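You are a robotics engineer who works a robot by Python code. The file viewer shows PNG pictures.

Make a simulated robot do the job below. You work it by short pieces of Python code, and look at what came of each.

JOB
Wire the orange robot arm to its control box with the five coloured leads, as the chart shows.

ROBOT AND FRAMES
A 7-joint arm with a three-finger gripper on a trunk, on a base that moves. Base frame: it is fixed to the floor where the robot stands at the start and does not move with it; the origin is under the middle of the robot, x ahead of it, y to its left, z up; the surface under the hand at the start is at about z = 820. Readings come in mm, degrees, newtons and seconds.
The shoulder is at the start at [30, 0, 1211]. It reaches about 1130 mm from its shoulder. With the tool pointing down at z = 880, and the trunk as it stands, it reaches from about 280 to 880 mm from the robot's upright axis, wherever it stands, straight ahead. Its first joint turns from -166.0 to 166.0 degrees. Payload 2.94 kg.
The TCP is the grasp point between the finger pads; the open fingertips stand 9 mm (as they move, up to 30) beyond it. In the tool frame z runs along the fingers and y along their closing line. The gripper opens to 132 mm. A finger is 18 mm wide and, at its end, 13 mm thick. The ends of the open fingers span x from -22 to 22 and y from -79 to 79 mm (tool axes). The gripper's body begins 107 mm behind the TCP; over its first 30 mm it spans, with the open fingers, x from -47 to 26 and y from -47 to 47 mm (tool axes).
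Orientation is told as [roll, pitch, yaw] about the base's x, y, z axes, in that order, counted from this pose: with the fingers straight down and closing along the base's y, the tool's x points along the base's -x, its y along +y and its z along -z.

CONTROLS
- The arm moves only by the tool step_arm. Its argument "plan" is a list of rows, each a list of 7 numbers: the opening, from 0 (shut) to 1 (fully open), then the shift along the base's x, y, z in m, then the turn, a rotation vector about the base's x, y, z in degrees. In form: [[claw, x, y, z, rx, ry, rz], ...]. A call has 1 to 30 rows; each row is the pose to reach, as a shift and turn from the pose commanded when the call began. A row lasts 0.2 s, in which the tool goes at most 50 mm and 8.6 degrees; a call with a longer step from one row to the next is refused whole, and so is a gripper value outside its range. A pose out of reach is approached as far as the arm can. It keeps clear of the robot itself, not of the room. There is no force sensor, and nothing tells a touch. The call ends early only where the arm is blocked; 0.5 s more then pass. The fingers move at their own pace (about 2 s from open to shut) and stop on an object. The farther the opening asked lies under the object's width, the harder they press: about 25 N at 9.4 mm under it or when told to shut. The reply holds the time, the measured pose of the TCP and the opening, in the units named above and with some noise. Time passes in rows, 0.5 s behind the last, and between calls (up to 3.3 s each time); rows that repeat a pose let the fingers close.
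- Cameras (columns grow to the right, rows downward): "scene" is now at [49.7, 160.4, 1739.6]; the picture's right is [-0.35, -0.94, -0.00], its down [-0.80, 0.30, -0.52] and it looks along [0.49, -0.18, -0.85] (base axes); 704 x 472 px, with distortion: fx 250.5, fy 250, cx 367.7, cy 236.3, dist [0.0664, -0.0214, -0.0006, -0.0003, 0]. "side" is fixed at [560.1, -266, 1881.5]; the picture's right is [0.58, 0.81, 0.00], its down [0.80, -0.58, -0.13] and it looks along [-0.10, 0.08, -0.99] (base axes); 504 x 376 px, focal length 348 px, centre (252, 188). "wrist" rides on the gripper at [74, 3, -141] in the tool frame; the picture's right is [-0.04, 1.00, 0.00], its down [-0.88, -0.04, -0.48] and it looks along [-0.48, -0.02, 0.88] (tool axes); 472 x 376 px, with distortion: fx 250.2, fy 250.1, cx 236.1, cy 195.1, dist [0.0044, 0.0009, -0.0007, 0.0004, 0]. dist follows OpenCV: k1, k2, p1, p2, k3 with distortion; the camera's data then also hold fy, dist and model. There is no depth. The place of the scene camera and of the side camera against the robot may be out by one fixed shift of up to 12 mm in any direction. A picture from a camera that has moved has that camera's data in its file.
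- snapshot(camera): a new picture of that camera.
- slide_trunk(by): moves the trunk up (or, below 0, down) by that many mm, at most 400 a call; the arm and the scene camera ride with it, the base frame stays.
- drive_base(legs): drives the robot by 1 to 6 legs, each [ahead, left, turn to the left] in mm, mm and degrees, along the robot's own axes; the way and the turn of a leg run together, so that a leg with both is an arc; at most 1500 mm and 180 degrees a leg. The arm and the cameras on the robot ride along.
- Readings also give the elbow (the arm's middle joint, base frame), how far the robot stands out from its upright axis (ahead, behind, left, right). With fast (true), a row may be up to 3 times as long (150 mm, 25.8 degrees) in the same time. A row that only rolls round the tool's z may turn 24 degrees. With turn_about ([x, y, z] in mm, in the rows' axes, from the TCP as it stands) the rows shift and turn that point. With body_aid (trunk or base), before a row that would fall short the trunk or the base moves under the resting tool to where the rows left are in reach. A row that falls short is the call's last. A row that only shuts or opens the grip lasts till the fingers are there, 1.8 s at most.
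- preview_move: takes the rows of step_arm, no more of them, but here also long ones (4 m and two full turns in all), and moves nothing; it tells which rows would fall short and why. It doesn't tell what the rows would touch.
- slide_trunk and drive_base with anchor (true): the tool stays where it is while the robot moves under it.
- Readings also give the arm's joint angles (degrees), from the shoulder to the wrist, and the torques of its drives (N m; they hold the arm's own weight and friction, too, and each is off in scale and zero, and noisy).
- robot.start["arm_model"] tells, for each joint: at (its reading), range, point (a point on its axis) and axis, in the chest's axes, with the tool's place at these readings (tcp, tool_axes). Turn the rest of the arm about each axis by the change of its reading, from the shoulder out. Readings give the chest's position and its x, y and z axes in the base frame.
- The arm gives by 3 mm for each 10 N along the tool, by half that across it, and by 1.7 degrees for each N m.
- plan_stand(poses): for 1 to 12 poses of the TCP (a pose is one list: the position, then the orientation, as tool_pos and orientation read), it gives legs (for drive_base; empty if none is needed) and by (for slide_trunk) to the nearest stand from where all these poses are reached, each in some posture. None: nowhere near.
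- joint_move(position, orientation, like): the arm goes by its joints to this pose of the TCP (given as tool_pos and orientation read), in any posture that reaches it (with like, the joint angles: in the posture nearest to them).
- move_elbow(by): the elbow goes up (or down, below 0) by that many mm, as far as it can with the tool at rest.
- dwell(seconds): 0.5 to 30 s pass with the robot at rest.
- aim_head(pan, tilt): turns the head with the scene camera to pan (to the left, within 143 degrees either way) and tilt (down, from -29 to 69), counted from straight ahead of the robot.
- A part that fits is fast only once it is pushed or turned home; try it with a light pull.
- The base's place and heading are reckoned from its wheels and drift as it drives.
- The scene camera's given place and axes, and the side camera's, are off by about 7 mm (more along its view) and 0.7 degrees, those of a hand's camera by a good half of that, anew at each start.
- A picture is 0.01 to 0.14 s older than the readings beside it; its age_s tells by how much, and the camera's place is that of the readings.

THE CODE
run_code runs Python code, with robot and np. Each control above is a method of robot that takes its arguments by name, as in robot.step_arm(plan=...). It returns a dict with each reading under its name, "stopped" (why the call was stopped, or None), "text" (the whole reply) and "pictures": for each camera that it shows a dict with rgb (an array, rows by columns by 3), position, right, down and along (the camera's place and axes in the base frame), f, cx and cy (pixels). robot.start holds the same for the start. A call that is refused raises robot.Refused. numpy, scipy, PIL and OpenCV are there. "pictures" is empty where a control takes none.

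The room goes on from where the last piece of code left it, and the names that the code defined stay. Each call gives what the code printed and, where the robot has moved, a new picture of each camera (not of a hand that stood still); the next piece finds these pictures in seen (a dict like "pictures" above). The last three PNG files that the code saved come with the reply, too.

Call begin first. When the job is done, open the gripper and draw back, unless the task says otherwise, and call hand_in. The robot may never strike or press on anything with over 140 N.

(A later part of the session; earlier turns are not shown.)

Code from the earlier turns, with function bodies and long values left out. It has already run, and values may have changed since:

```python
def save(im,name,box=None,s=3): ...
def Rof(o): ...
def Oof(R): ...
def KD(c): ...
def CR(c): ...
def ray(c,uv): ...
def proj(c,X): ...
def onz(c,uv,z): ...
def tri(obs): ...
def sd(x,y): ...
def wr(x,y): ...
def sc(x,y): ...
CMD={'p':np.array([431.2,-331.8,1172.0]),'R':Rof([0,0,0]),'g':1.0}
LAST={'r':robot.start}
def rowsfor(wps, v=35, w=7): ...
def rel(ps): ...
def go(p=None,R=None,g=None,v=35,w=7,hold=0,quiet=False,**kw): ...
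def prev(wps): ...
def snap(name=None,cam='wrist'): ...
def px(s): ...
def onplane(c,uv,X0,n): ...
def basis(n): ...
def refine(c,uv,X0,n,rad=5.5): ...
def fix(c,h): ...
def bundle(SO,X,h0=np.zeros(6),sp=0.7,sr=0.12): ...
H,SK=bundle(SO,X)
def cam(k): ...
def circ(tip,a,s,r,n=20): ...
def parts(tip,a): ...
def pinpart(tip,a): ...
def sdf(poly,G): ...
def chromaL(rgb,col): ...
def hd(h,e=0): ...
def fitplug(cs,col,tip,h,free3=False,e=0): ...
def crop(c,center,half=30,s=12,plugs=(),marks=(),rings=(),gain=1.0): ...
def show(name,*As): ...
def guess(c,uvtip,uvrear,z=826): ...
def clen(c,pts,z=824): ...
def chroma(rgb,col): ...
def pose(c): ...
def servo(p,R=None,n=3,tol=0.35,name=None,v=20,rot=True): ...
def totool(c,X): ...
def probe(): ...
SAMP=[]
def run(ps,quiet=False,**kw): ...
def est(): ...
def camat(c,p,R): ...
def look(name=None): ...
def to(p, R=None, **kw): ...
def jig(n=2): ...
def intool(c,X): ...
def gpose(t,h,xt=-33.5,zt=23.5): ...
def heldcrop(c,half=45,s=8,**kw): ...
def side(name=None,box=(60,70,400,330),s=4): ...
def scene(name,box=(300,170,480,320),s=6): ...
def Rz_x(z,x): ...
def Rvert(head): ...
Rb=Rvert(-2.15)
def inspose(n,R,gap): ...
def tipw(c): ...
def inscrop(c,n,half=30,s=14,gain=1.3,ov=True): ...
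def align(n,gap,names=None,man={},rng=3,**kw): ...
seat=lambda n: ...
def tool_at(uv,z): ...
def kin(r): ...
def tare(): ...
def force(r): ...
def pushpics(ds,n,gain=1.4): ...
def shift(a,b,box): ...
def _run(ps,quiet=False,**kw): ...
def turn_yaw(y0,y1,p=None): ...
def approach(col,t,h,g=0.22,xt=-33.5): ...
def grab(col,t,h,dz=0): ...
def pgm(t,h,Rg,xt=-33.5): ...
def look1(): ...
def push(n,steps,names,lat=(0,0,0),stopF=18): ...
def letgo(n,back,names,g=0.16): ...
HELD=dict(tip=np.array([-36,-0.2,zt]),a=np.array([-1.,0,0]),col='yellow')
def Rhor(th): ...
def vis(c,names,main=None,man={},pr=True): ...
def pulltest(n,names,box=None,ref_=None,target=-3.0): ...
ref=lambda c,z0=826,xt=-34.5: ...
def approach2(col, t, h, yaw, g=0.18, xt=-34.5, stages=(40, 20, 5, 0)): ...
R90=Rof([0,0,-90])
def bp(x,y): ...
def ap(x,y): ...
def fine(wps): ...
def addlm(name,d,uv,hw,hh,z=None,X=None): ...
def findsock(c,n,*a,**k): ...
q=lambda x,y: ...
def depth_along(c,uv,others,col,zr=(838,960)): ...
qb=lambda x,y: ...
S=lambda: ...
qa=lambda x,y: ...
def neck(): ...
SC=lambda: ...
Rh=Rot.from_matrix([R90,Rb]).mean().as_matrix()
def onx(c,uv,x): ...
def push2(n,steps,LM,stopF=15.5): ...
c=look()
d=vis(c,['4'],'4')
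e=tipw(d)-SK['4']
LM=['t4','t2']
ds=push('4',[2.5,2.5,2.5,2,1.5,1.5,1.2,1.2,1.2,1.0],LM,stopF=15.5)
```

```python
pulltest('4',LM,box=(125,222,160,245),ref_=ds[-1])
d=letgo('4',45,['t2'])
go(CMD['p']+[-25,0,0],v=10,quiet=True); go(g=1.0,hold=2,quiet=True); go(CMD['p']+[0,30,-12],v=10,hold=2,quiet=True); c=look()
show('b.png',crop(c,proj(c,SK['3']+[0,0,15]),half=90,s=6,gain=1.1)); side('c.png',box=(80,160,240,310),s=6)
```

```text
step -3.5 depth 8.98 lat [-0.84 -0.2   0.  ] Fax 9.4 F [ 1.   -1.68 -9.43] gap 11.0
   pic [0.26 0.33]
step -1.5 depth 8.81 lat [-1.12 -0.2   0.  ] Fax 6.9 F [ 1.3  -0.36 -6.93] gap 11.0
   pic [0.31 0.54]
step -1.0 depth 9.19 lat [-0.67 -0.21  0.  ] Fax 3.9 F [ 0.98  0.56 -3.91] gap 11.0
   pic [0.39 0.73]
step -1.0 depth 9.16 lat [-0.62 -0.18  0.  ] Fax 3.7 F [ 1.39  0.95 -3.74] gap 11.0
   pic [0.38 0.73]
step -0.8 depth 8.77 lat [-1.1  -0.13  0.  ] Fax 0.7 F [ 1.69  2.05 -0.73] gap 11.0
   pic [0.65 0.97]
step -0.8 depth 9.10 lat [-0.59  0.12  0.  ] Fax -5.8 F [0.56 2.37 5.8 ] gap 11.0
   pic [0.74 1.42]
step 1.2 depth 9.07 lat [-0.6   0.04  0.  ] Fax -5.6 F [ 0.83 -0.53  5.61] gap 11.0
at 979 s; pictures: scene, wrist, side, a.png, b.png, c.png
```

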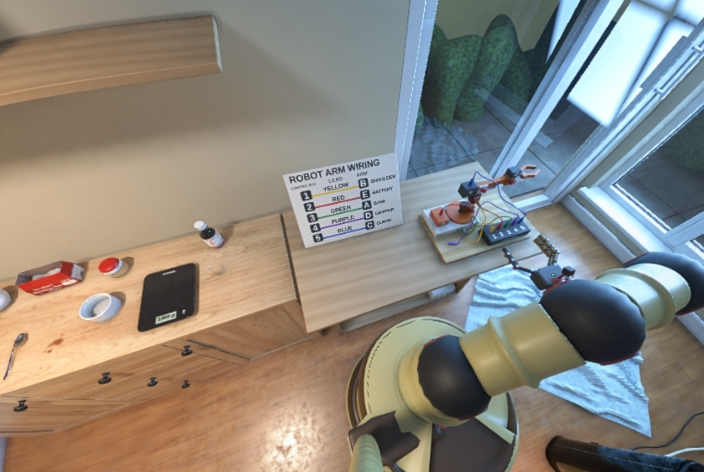

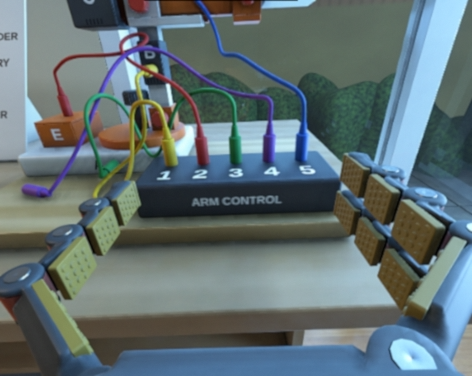

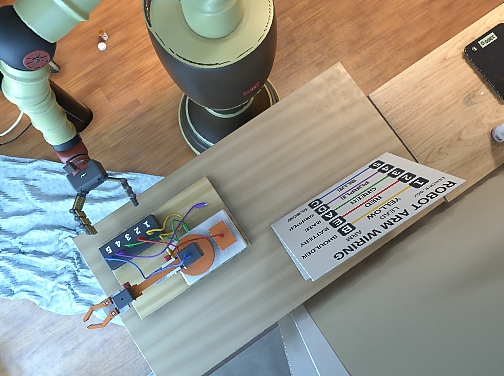

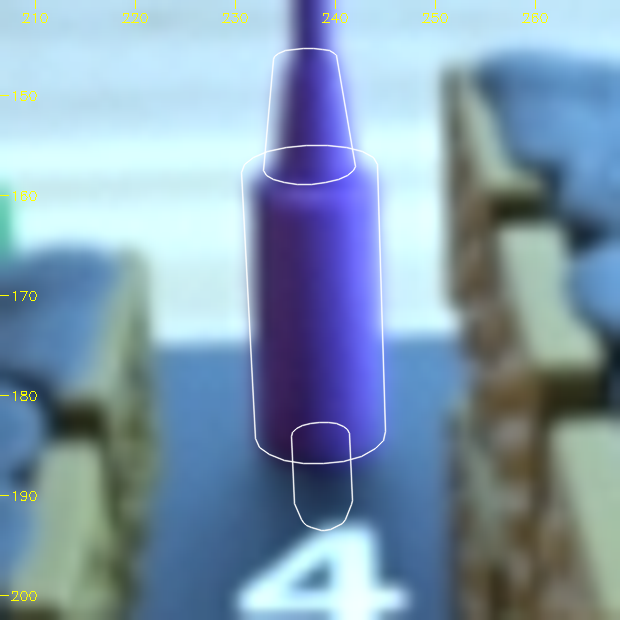

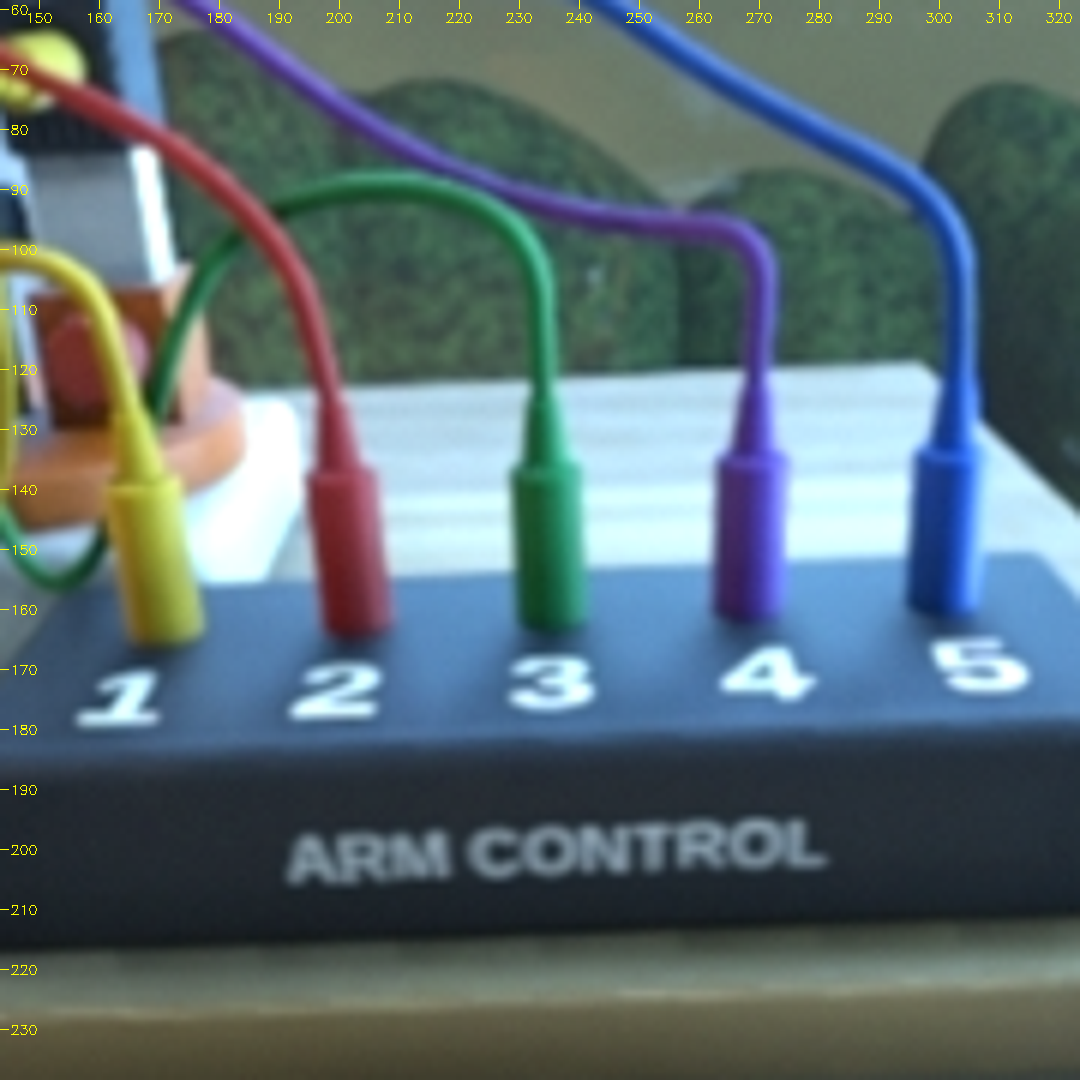

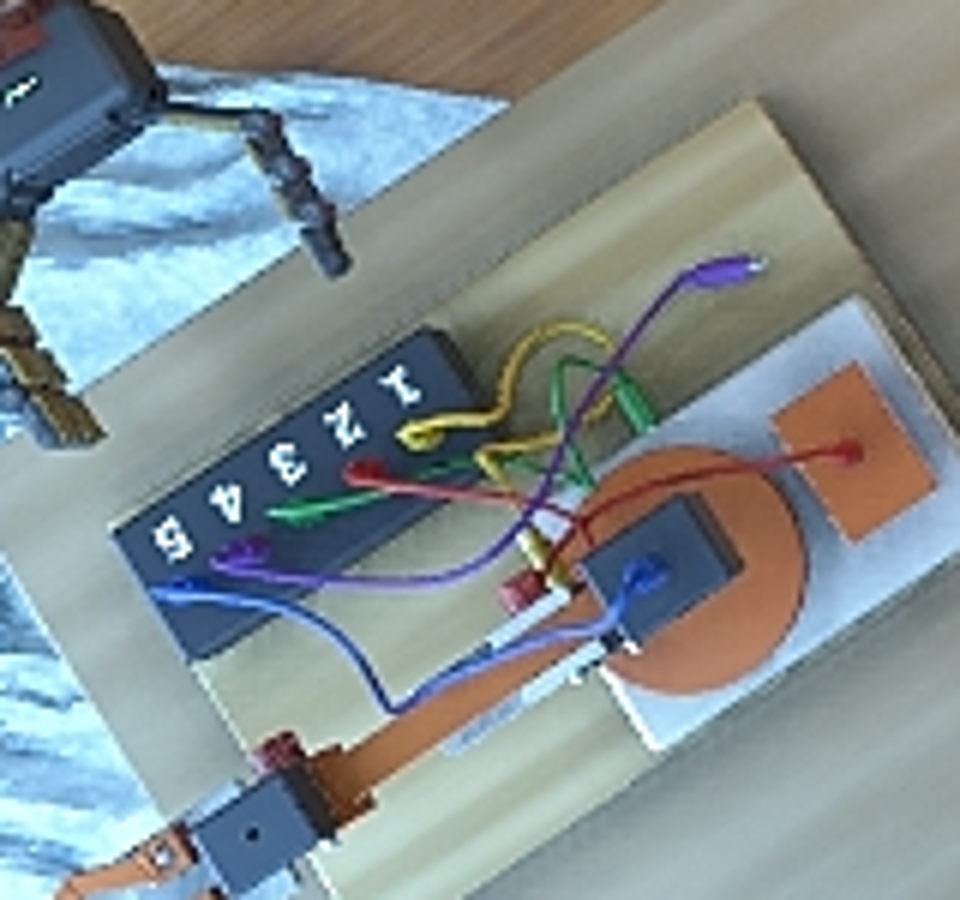

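```python
go(g=0.3,quiet=True); go(CMD['p']+[-10,0,0],quiet=True); go([295,-560,1070],Rb,quiet=True); go([340,-380,1110],R90,quiet=True)
turn_yaw(-90,66,[375,-340,1090]); r=go([395,-365,985],Rof([0,0,66]),v=20,hold=3)
SAMP.clear(); c=look(); save(c,'a.png',(110,20,370,280),4)
```

```text
t 993.6 pos [390.1, -363.5, 987.4] gap 40.1 err [-4.9  1.5  2.4] [0.04 0.09 0.1 ] J [45.3, 6.9, 36.5, 96.5, 0.0, 40.0, -111.3]
at 994 s; pictures: scene, wrist, side, a.png
```

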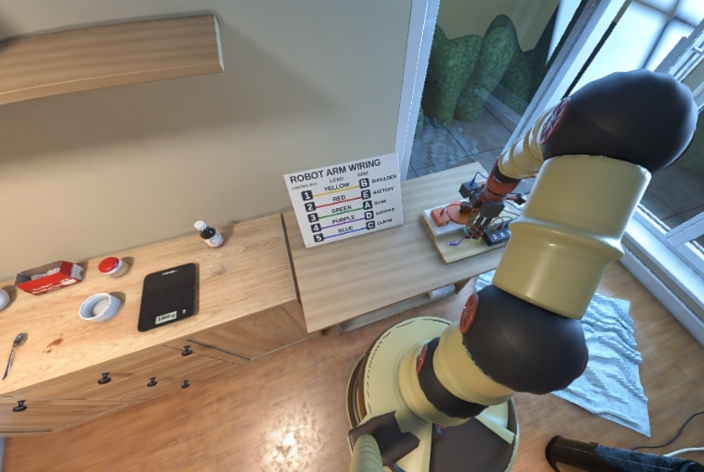

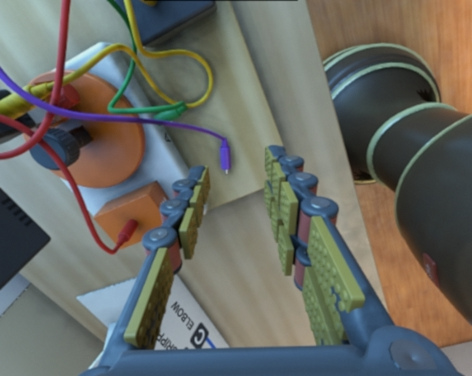

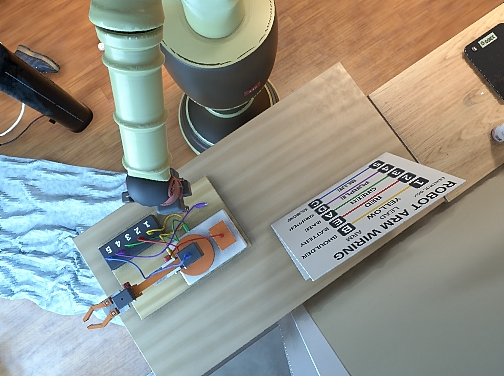

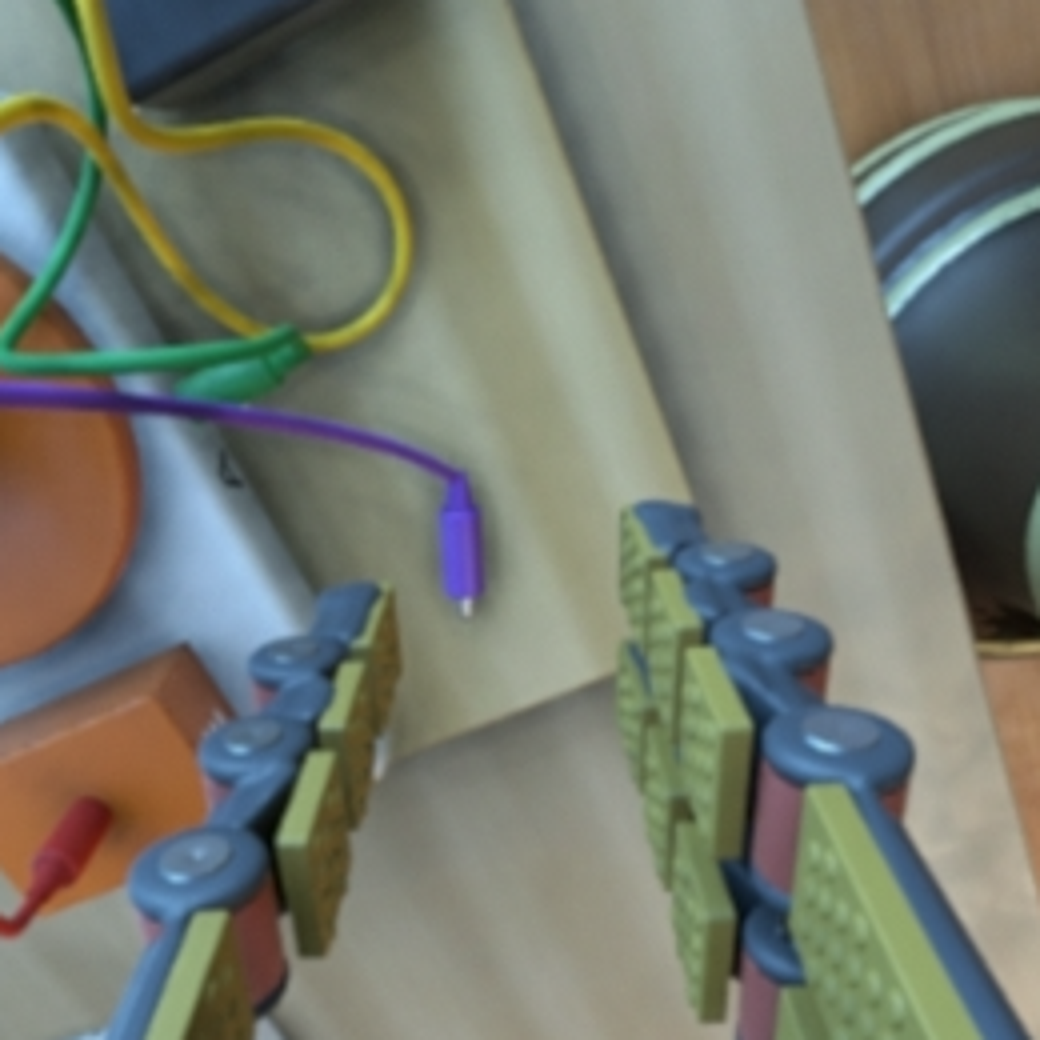

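```python
t,h=guess(c,qa(468,618),qa(459,512),z=844.3); t,h,_=fitplug([c],'purple',t,h)
go(g=0.19,quiet=True); pg,Rg=gpose(t,h,-34.5); to(pg+[0,0,55],Rg,v=12); c=look(); t,h,_=fitplug([c],'purple',t,h)
tp,hp,c=approach('purple',t,h,g=0.19,xt=-34.5); side('b.png',box=(110,160,250,280),s=6)
```

```text
fit purple [ 422.45 -323.26  844.3 ] head 67.3  rms 0.37
fit purple [ 422.09 -324.35  844.3 ] head 67.1  rms 0.33
fit purple [ 421.59 -325.24  844.3 ] head 66.5  rms 0.34
fit purple [ 422.41 -324.4   844.3 ] head 67.0  rms 0.42
fit purple [ 422.16 -324.44  844.3 ] head 66.2  rms 0.41
in tool [-34.66   0.2   24.65]
at 1000 s; pictures: scene, wrist, side, a.png, b.png
```

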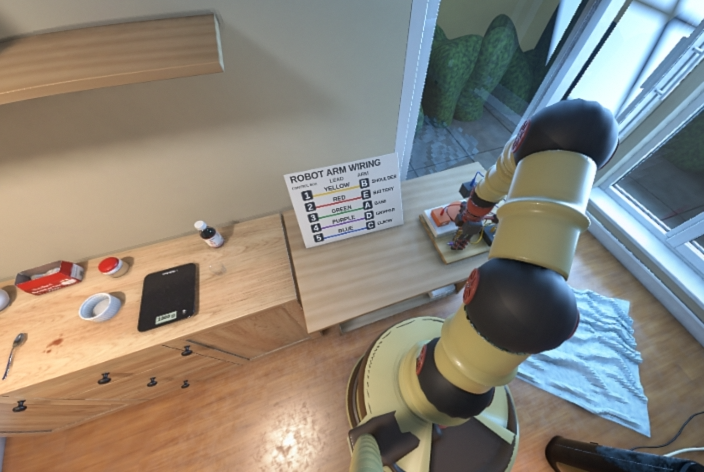

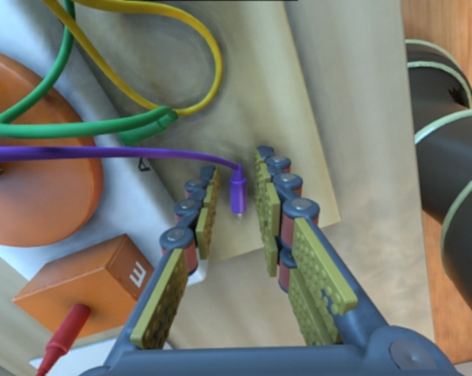

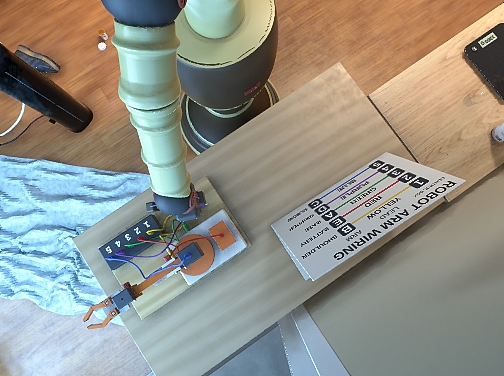

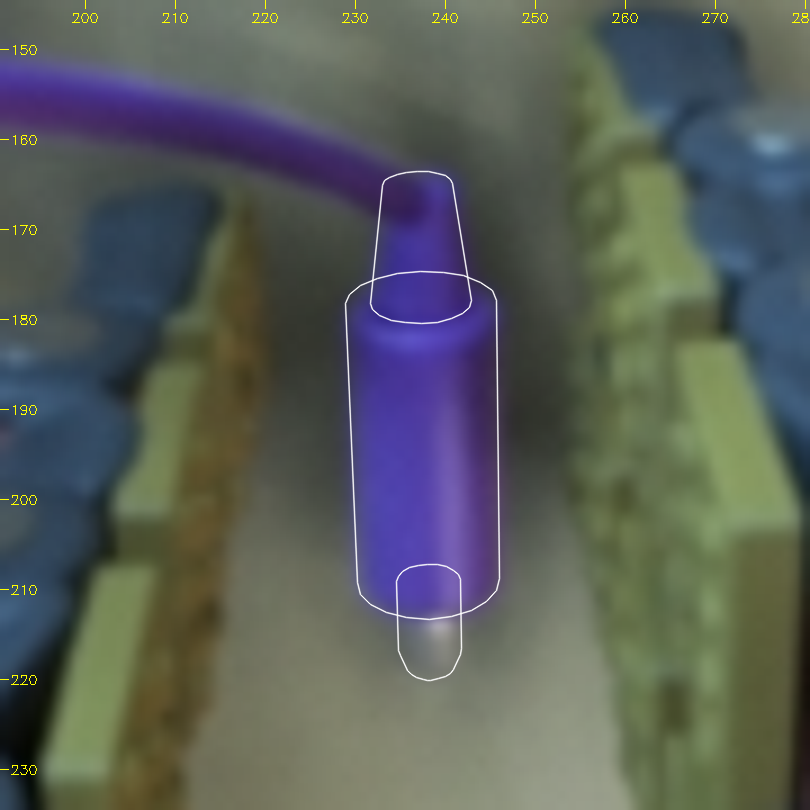

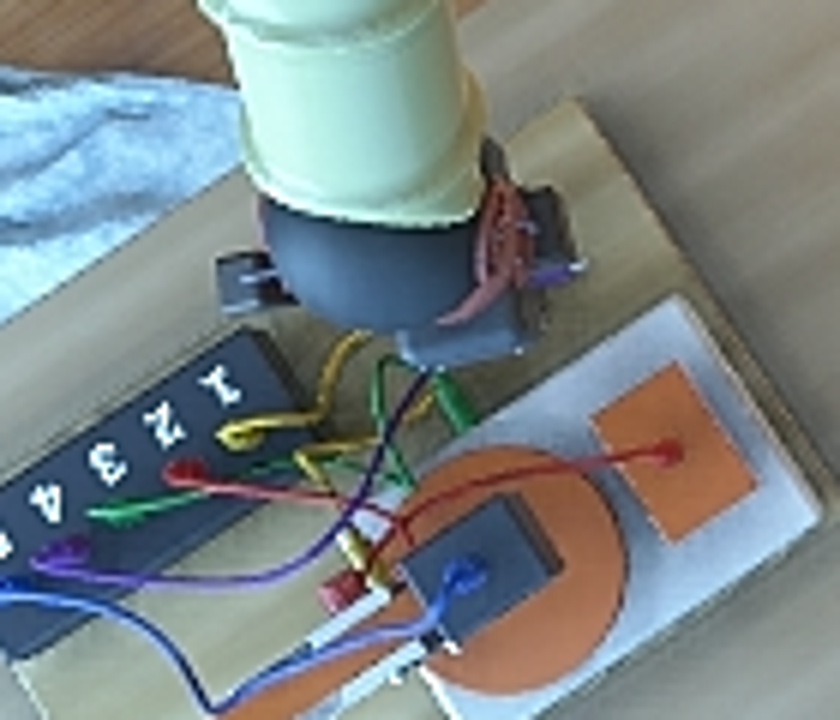

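```python
c=grab('purple',tp,hp,dz=-0.7); print(LAST['r']['finger_gap'])
go(CMD['p']+[-15,5,35],v=6,hold=1,quiet=True); c2=look(); print(LAST['r']['finger_gap'])
show('a.png',heldcrop(c),heldcrop(c2))
```

```text
t 1002.8 pos [408.0, -356.2, 866.7] gap 11.3 err [-2.99  2.79  1.3 ] [0.04 0.09 0.2 ] J [43.4, 17.8, 41.8, 91.7, -0.1, 28.6, -110.4]
held [-35.09  -0.2   23.86]
11.3
11.3
at 1005 s; pictures: scene, wrist, side, a.png
```

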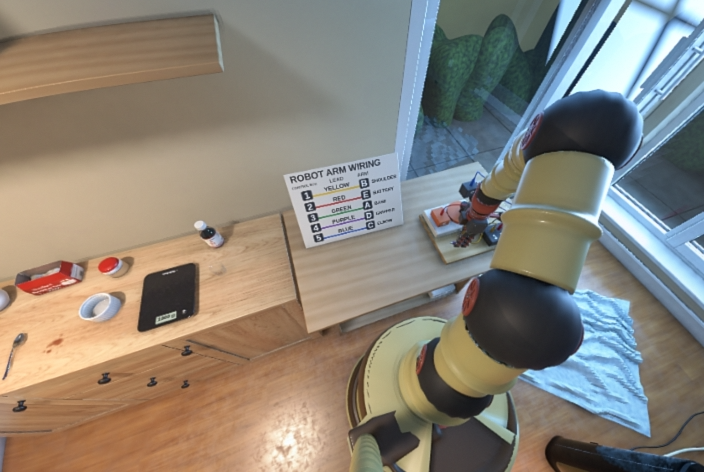

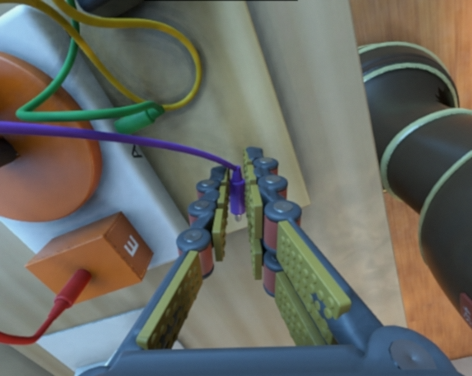

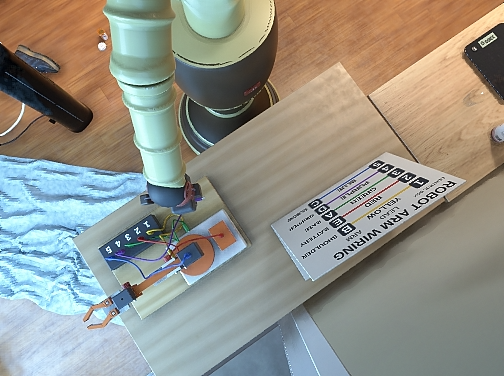

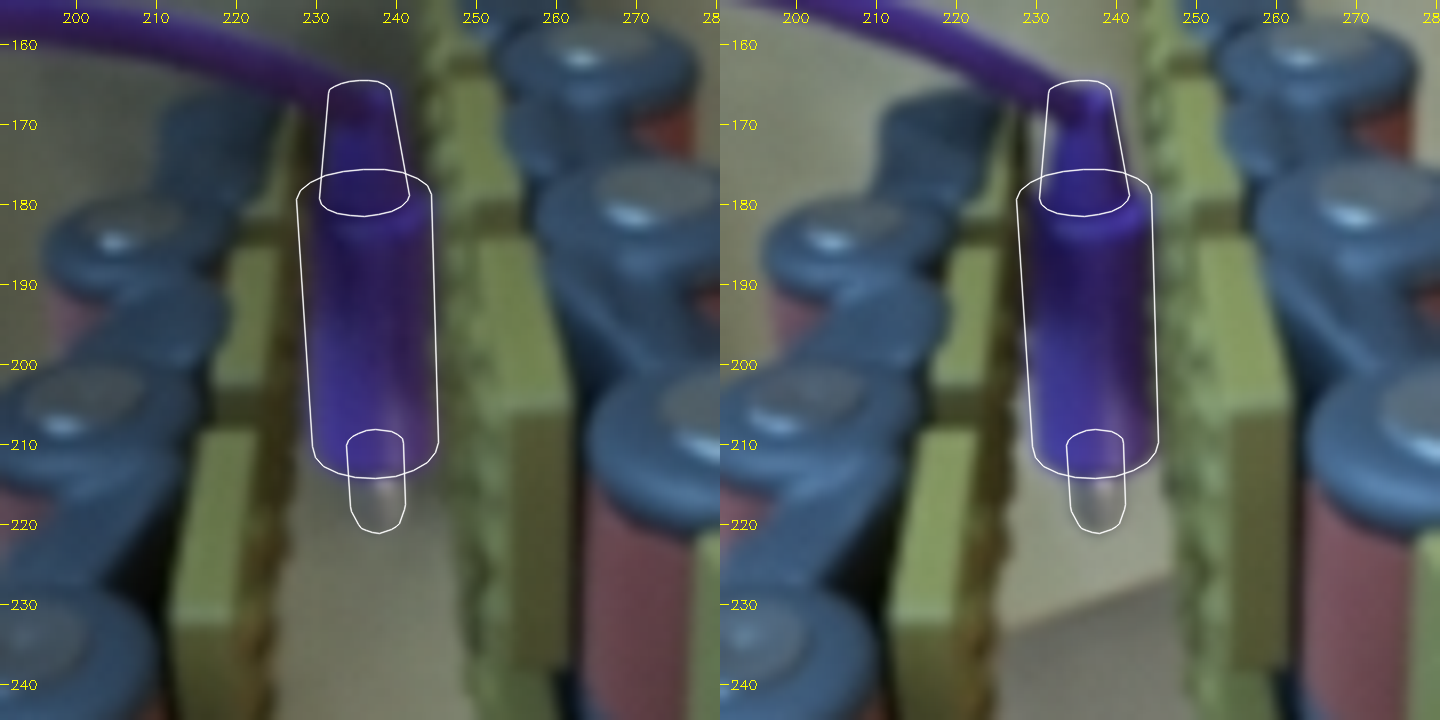

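```python
HELD['tip']=np.array([-35.0,-0.2,23.8]); N4=SK['4']+[0,0,36]; R66=Rof([0,0,66])
go([375,-335,975],R66,v=10,quiet=True); go([365,-365,1100],R66,v=12,quiet=True); r=go([368,-455,1200],R66,v=12,hold=2)
print(np.linalg.norm(neck()-N4)); scene('b.png',(420,120,580,280),6); side('a.png',box=(60,130,260,300),s=5)
fine([([372,-540,1225],Rof([0,0,0])),([380,-630,1205],R90)]);
```

```text
t 1012.3 pos [366.9, -453.9, 1202.3] gap 11.3 err [-1.1  1.1  2.3] [-0.01  0.22  0.3 ] J [53.5, 5.8, 21.9, 84.6, -0.1, 67.6, -119.7]
299.2950156266082
19 rows
every row is in reach
at 1012 s; pictures: scene, wrist, side, b.png, a.png
```

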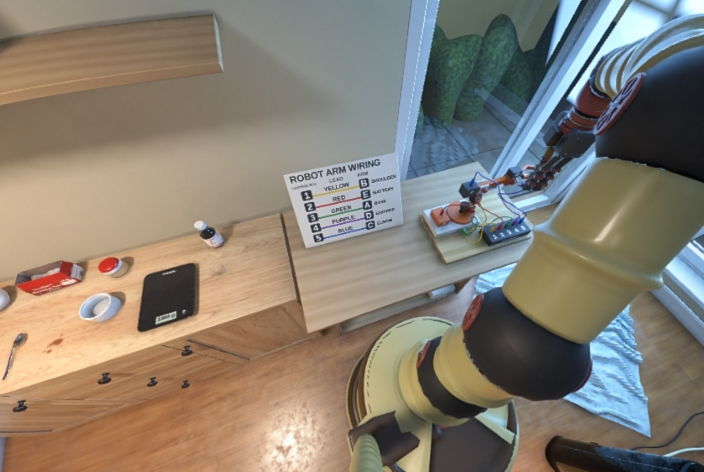

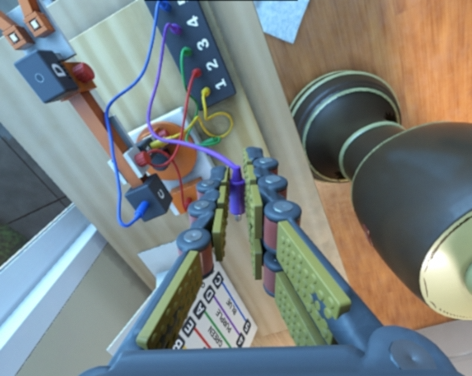

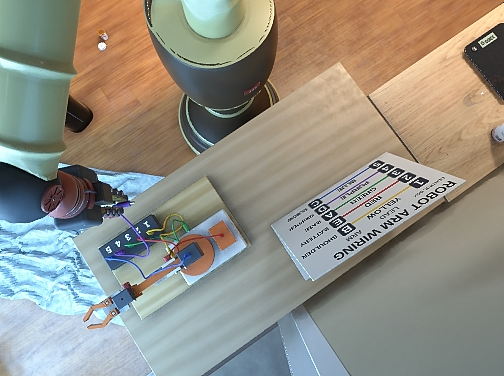

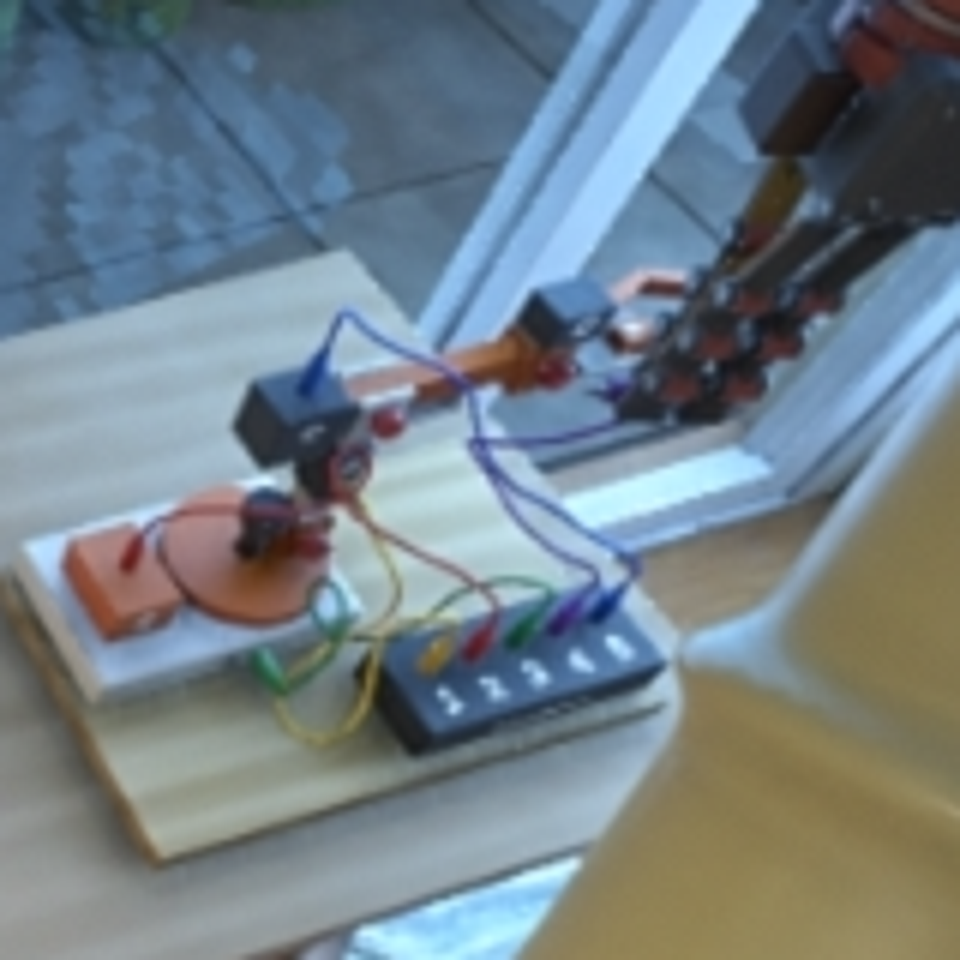

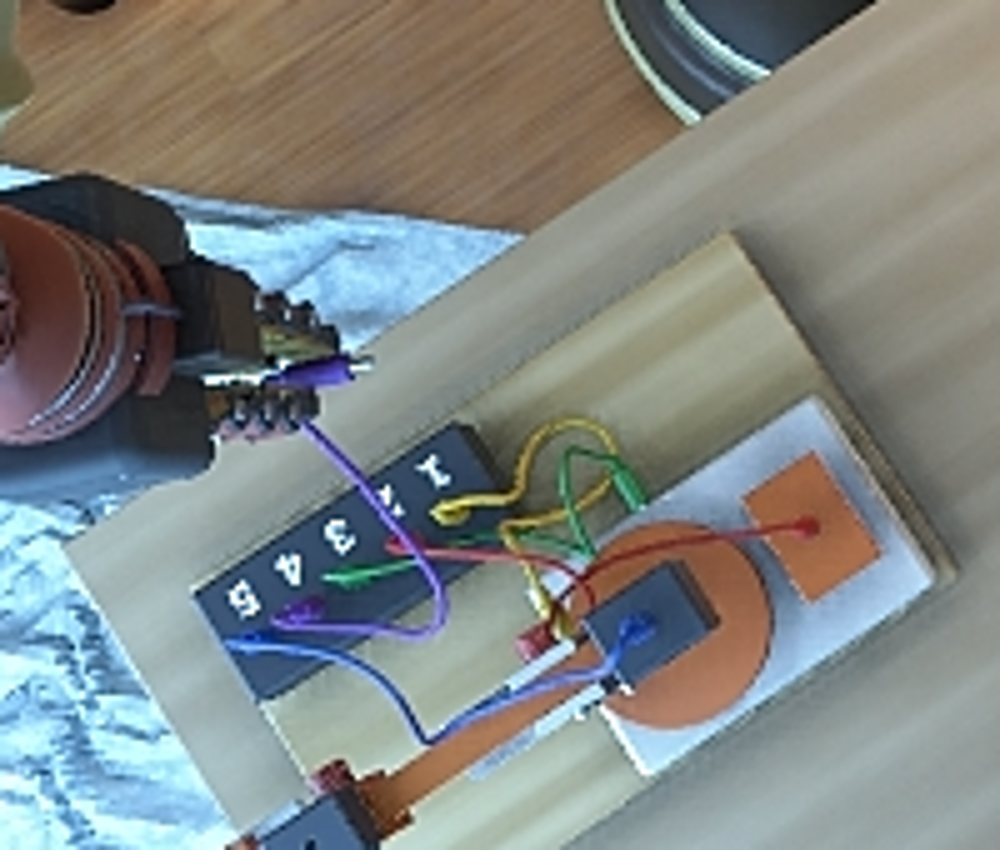

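```python
go([372,-540,1228],Rof([0,0,0]),v=8,w=5,hold=1,quiet=True); c1=look(); k1=SC(); print(np.linalg.norm(neck()-N4))
go([378,-590,1225],Rof([0,0,-45]),v=8,w=5,quiet=True); r=go([380,-640,1215],R90,v=8,w=5,hold=2); c2=look(); k2=SC(); print(np.linalg.norm(neck()-N4))
show('b.png',crop(k1,(530,200),half=55,s=7),crop(k2,(530,200),half=55,s=7)); show('a.png',crop(c1,(236,130),half=120,s=3),crop(c2,(236,130),half=120,s=3))
pD=inspose('D',Rb,20); print(pD)
fine([([365,-660,1150],Rb),([430,-625,1135],Rb),(pD,Rb),(inspose('D',Rb,-10),Rb)])
```

```text
302.23459825748097
t 1020.2 pos [380.0, -638.2, 1215.6] gap 11.3 err [0.  1.8 0.6] [0.1 0.1 0.1] J [61.4, 32.6, 11.6, 54.7, 0.1, 81.0, 28.5]
284.5015897942526
[ 493.91 -593.51 1118.3 ]
20 rows
every row is in reach
at 1020 s; pictures: scene, wrist, side, b.png, a.png
```

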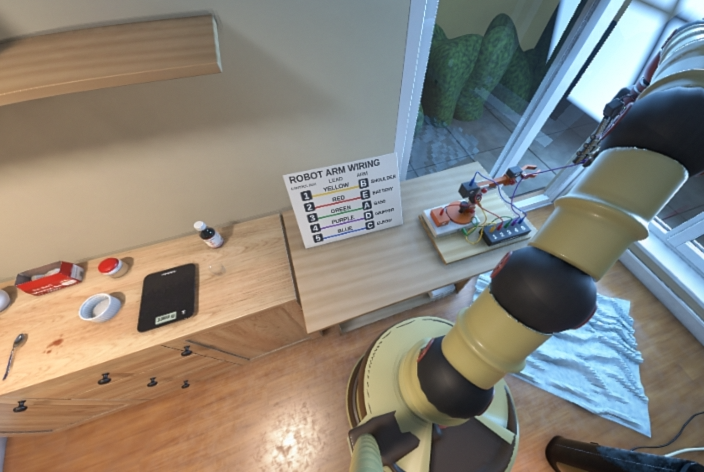

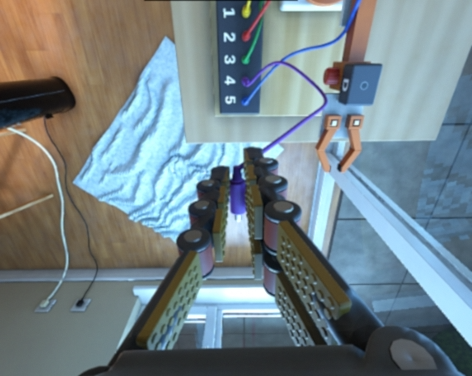

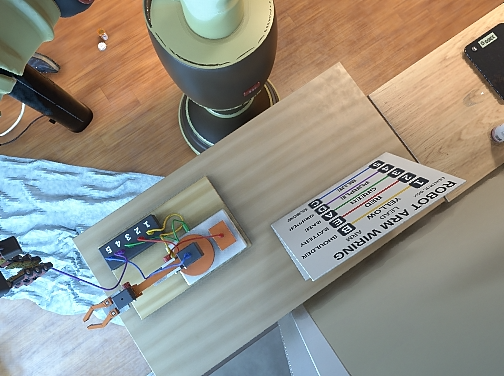

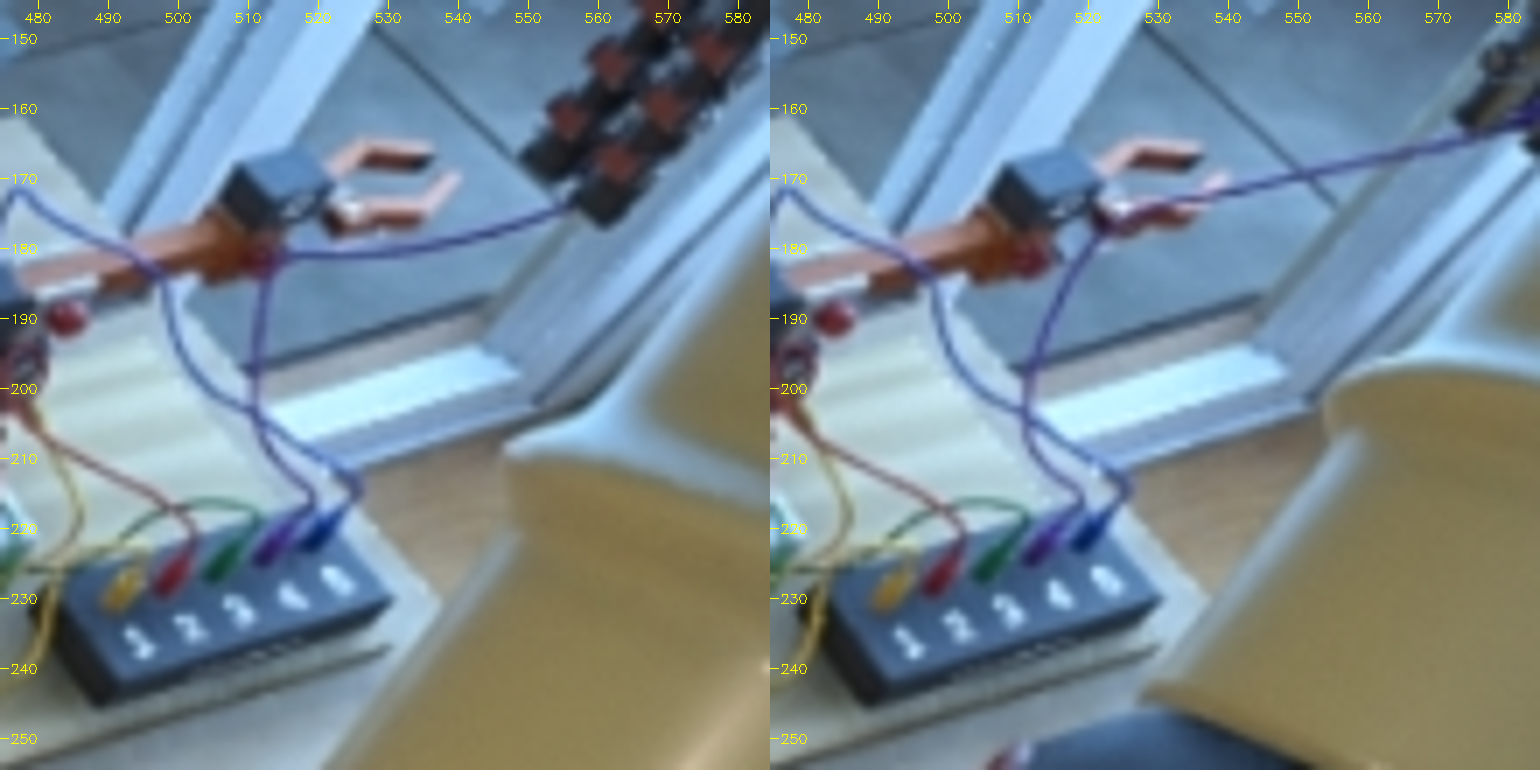

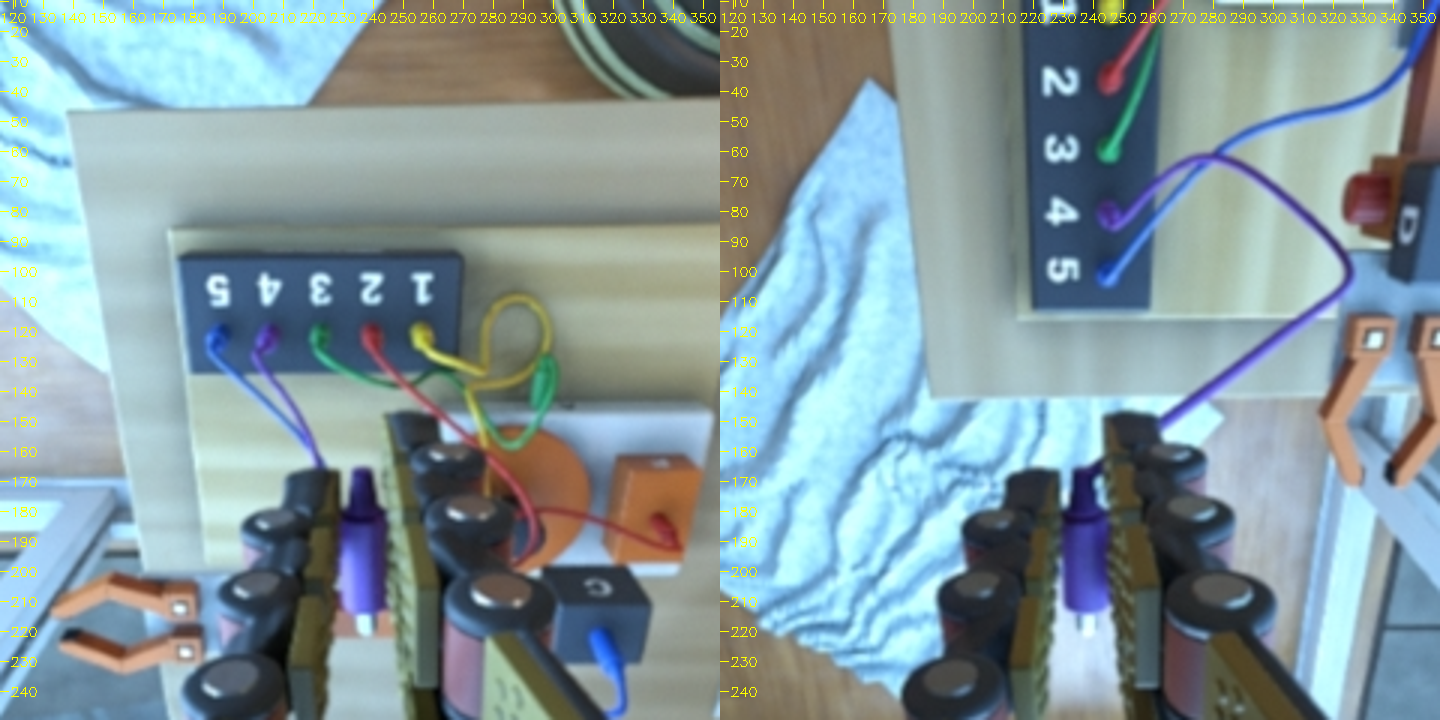

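```python
go([365,-610,1195],Rh,v=8,w=4,quiet=True); r=go([345,-575,1180],Rb,v=8,w=4,hold=2); print(np.linalg.norm(neck()-N4))
SAMP.clear(); c=look(); save(c,'a.png',None,2); scene('b.png',(450,130,590,270),7); side('c.png',box=(40,180,220,335),s=6)
```

```text
t 1027.8 pos [342.5, -572.4, 1180.7] gap 11.3 err [-2.5  2.6  0.7] [ 0.02  0.1  -0.05] J [85.6, 21.6, 32.3, 90.7, 95.4, 86.2, 35.0]
283.37983867282344
at 1028 s; pictures: scene, wrist, side, a.png, b.png, c.png
```

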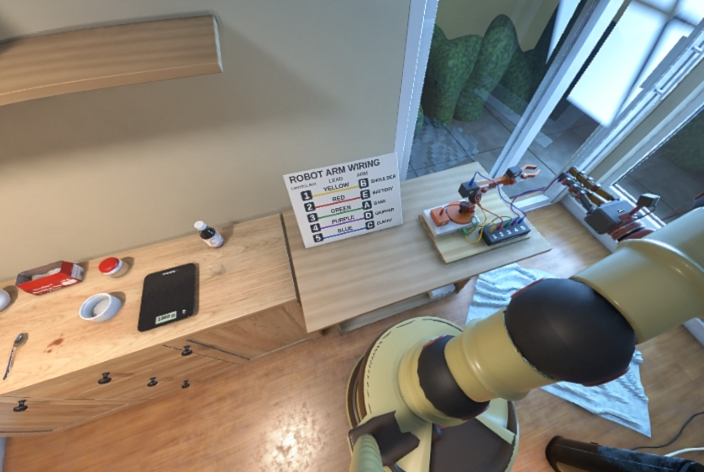

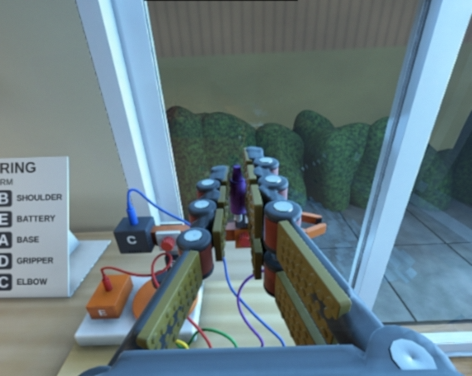

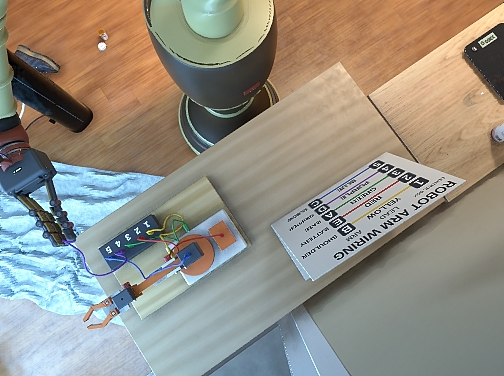

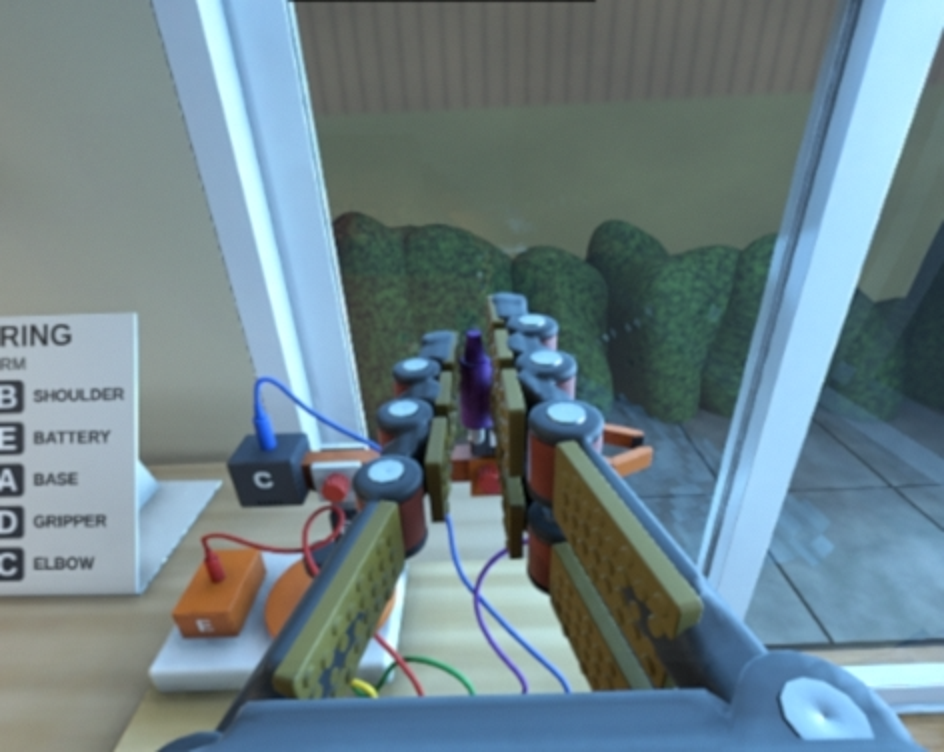

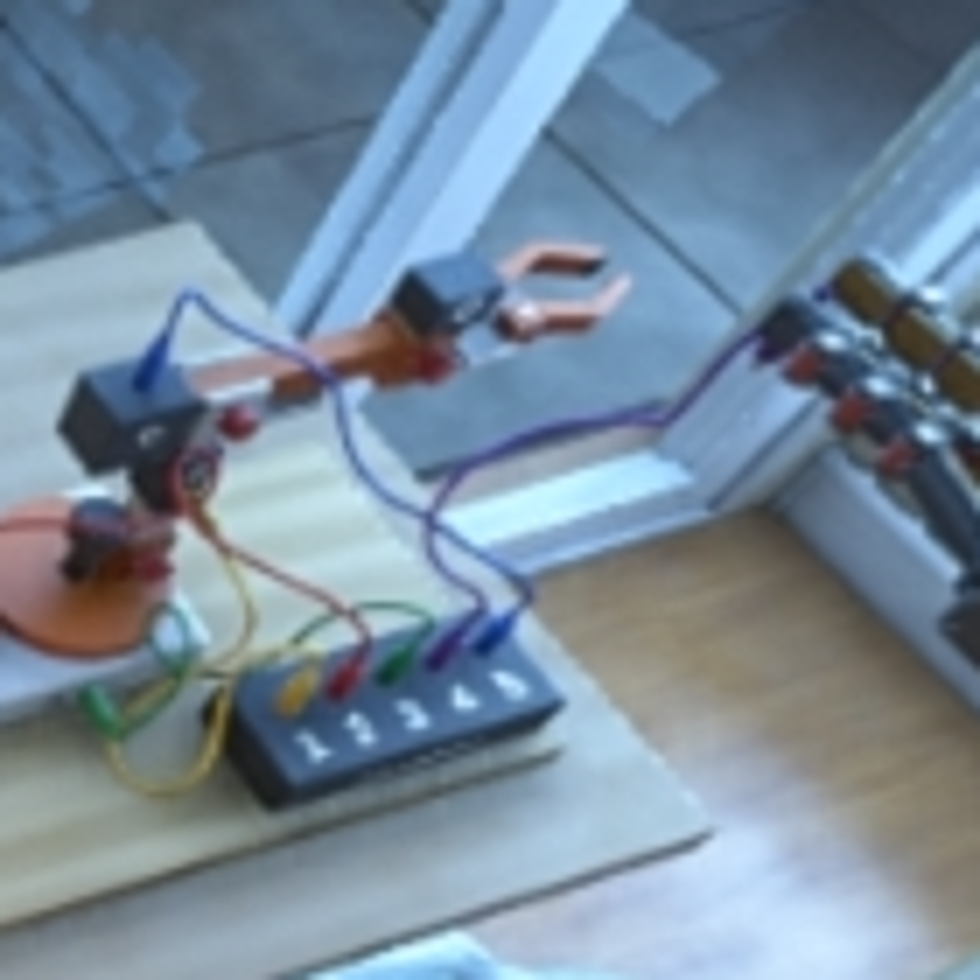

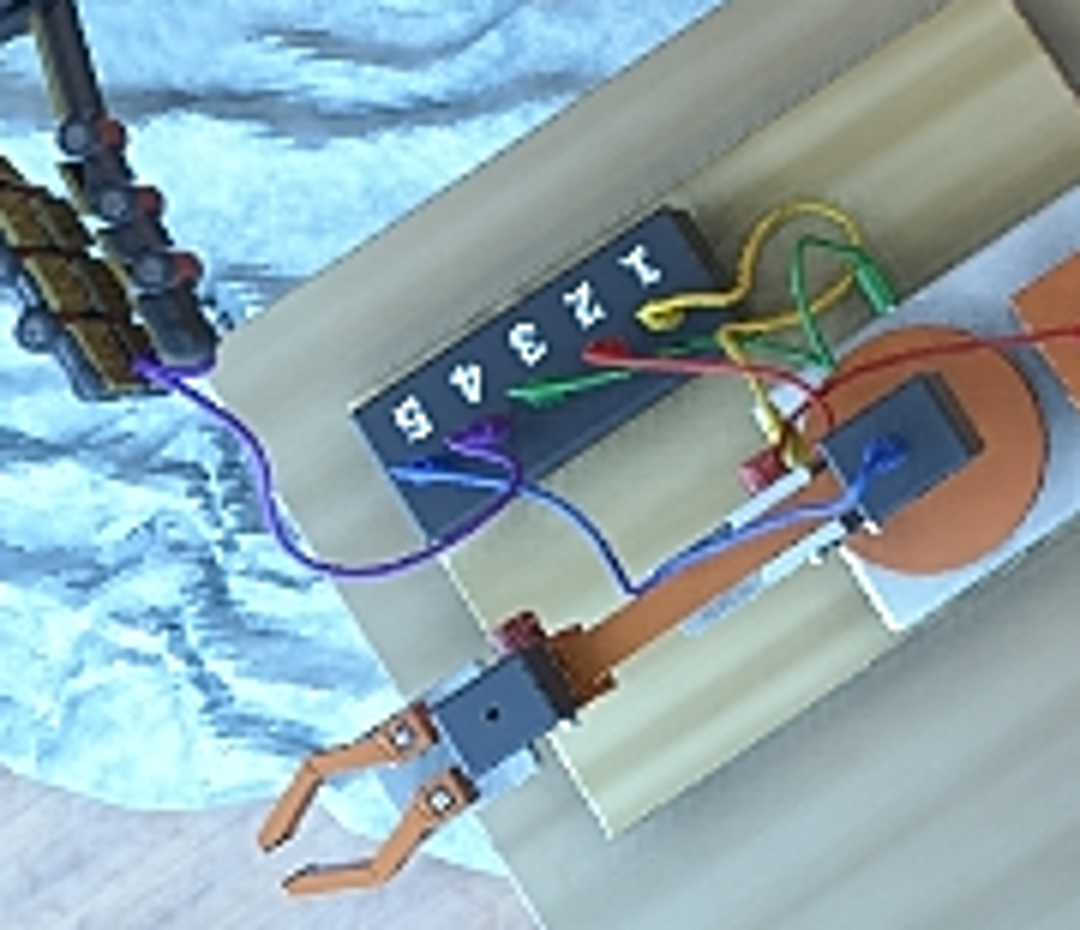

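```python
r=go([385,-560,1122],Rb,v=8,hold=3); print(np.linalg.norm(neck()-N4))
c=look(); save(c,'a.png',None,2); scene('b.png',(450,130,590,270),7); side('c.png',box=(40,180,220,335),s=6)
```

```text
t 1030.5 pos [381.2, -559.8, 1124.1] gap 11.3 err [-3.8  0.2  2.1] [-0.   -0.   -0.05] J [81.4, 25.4, 35.2, 90.0, 99.5, 84.7, 28.7]
226.5351020211063
at 1031 s; pictures: scene, wrist, side, a.png, b.png, c.png
```

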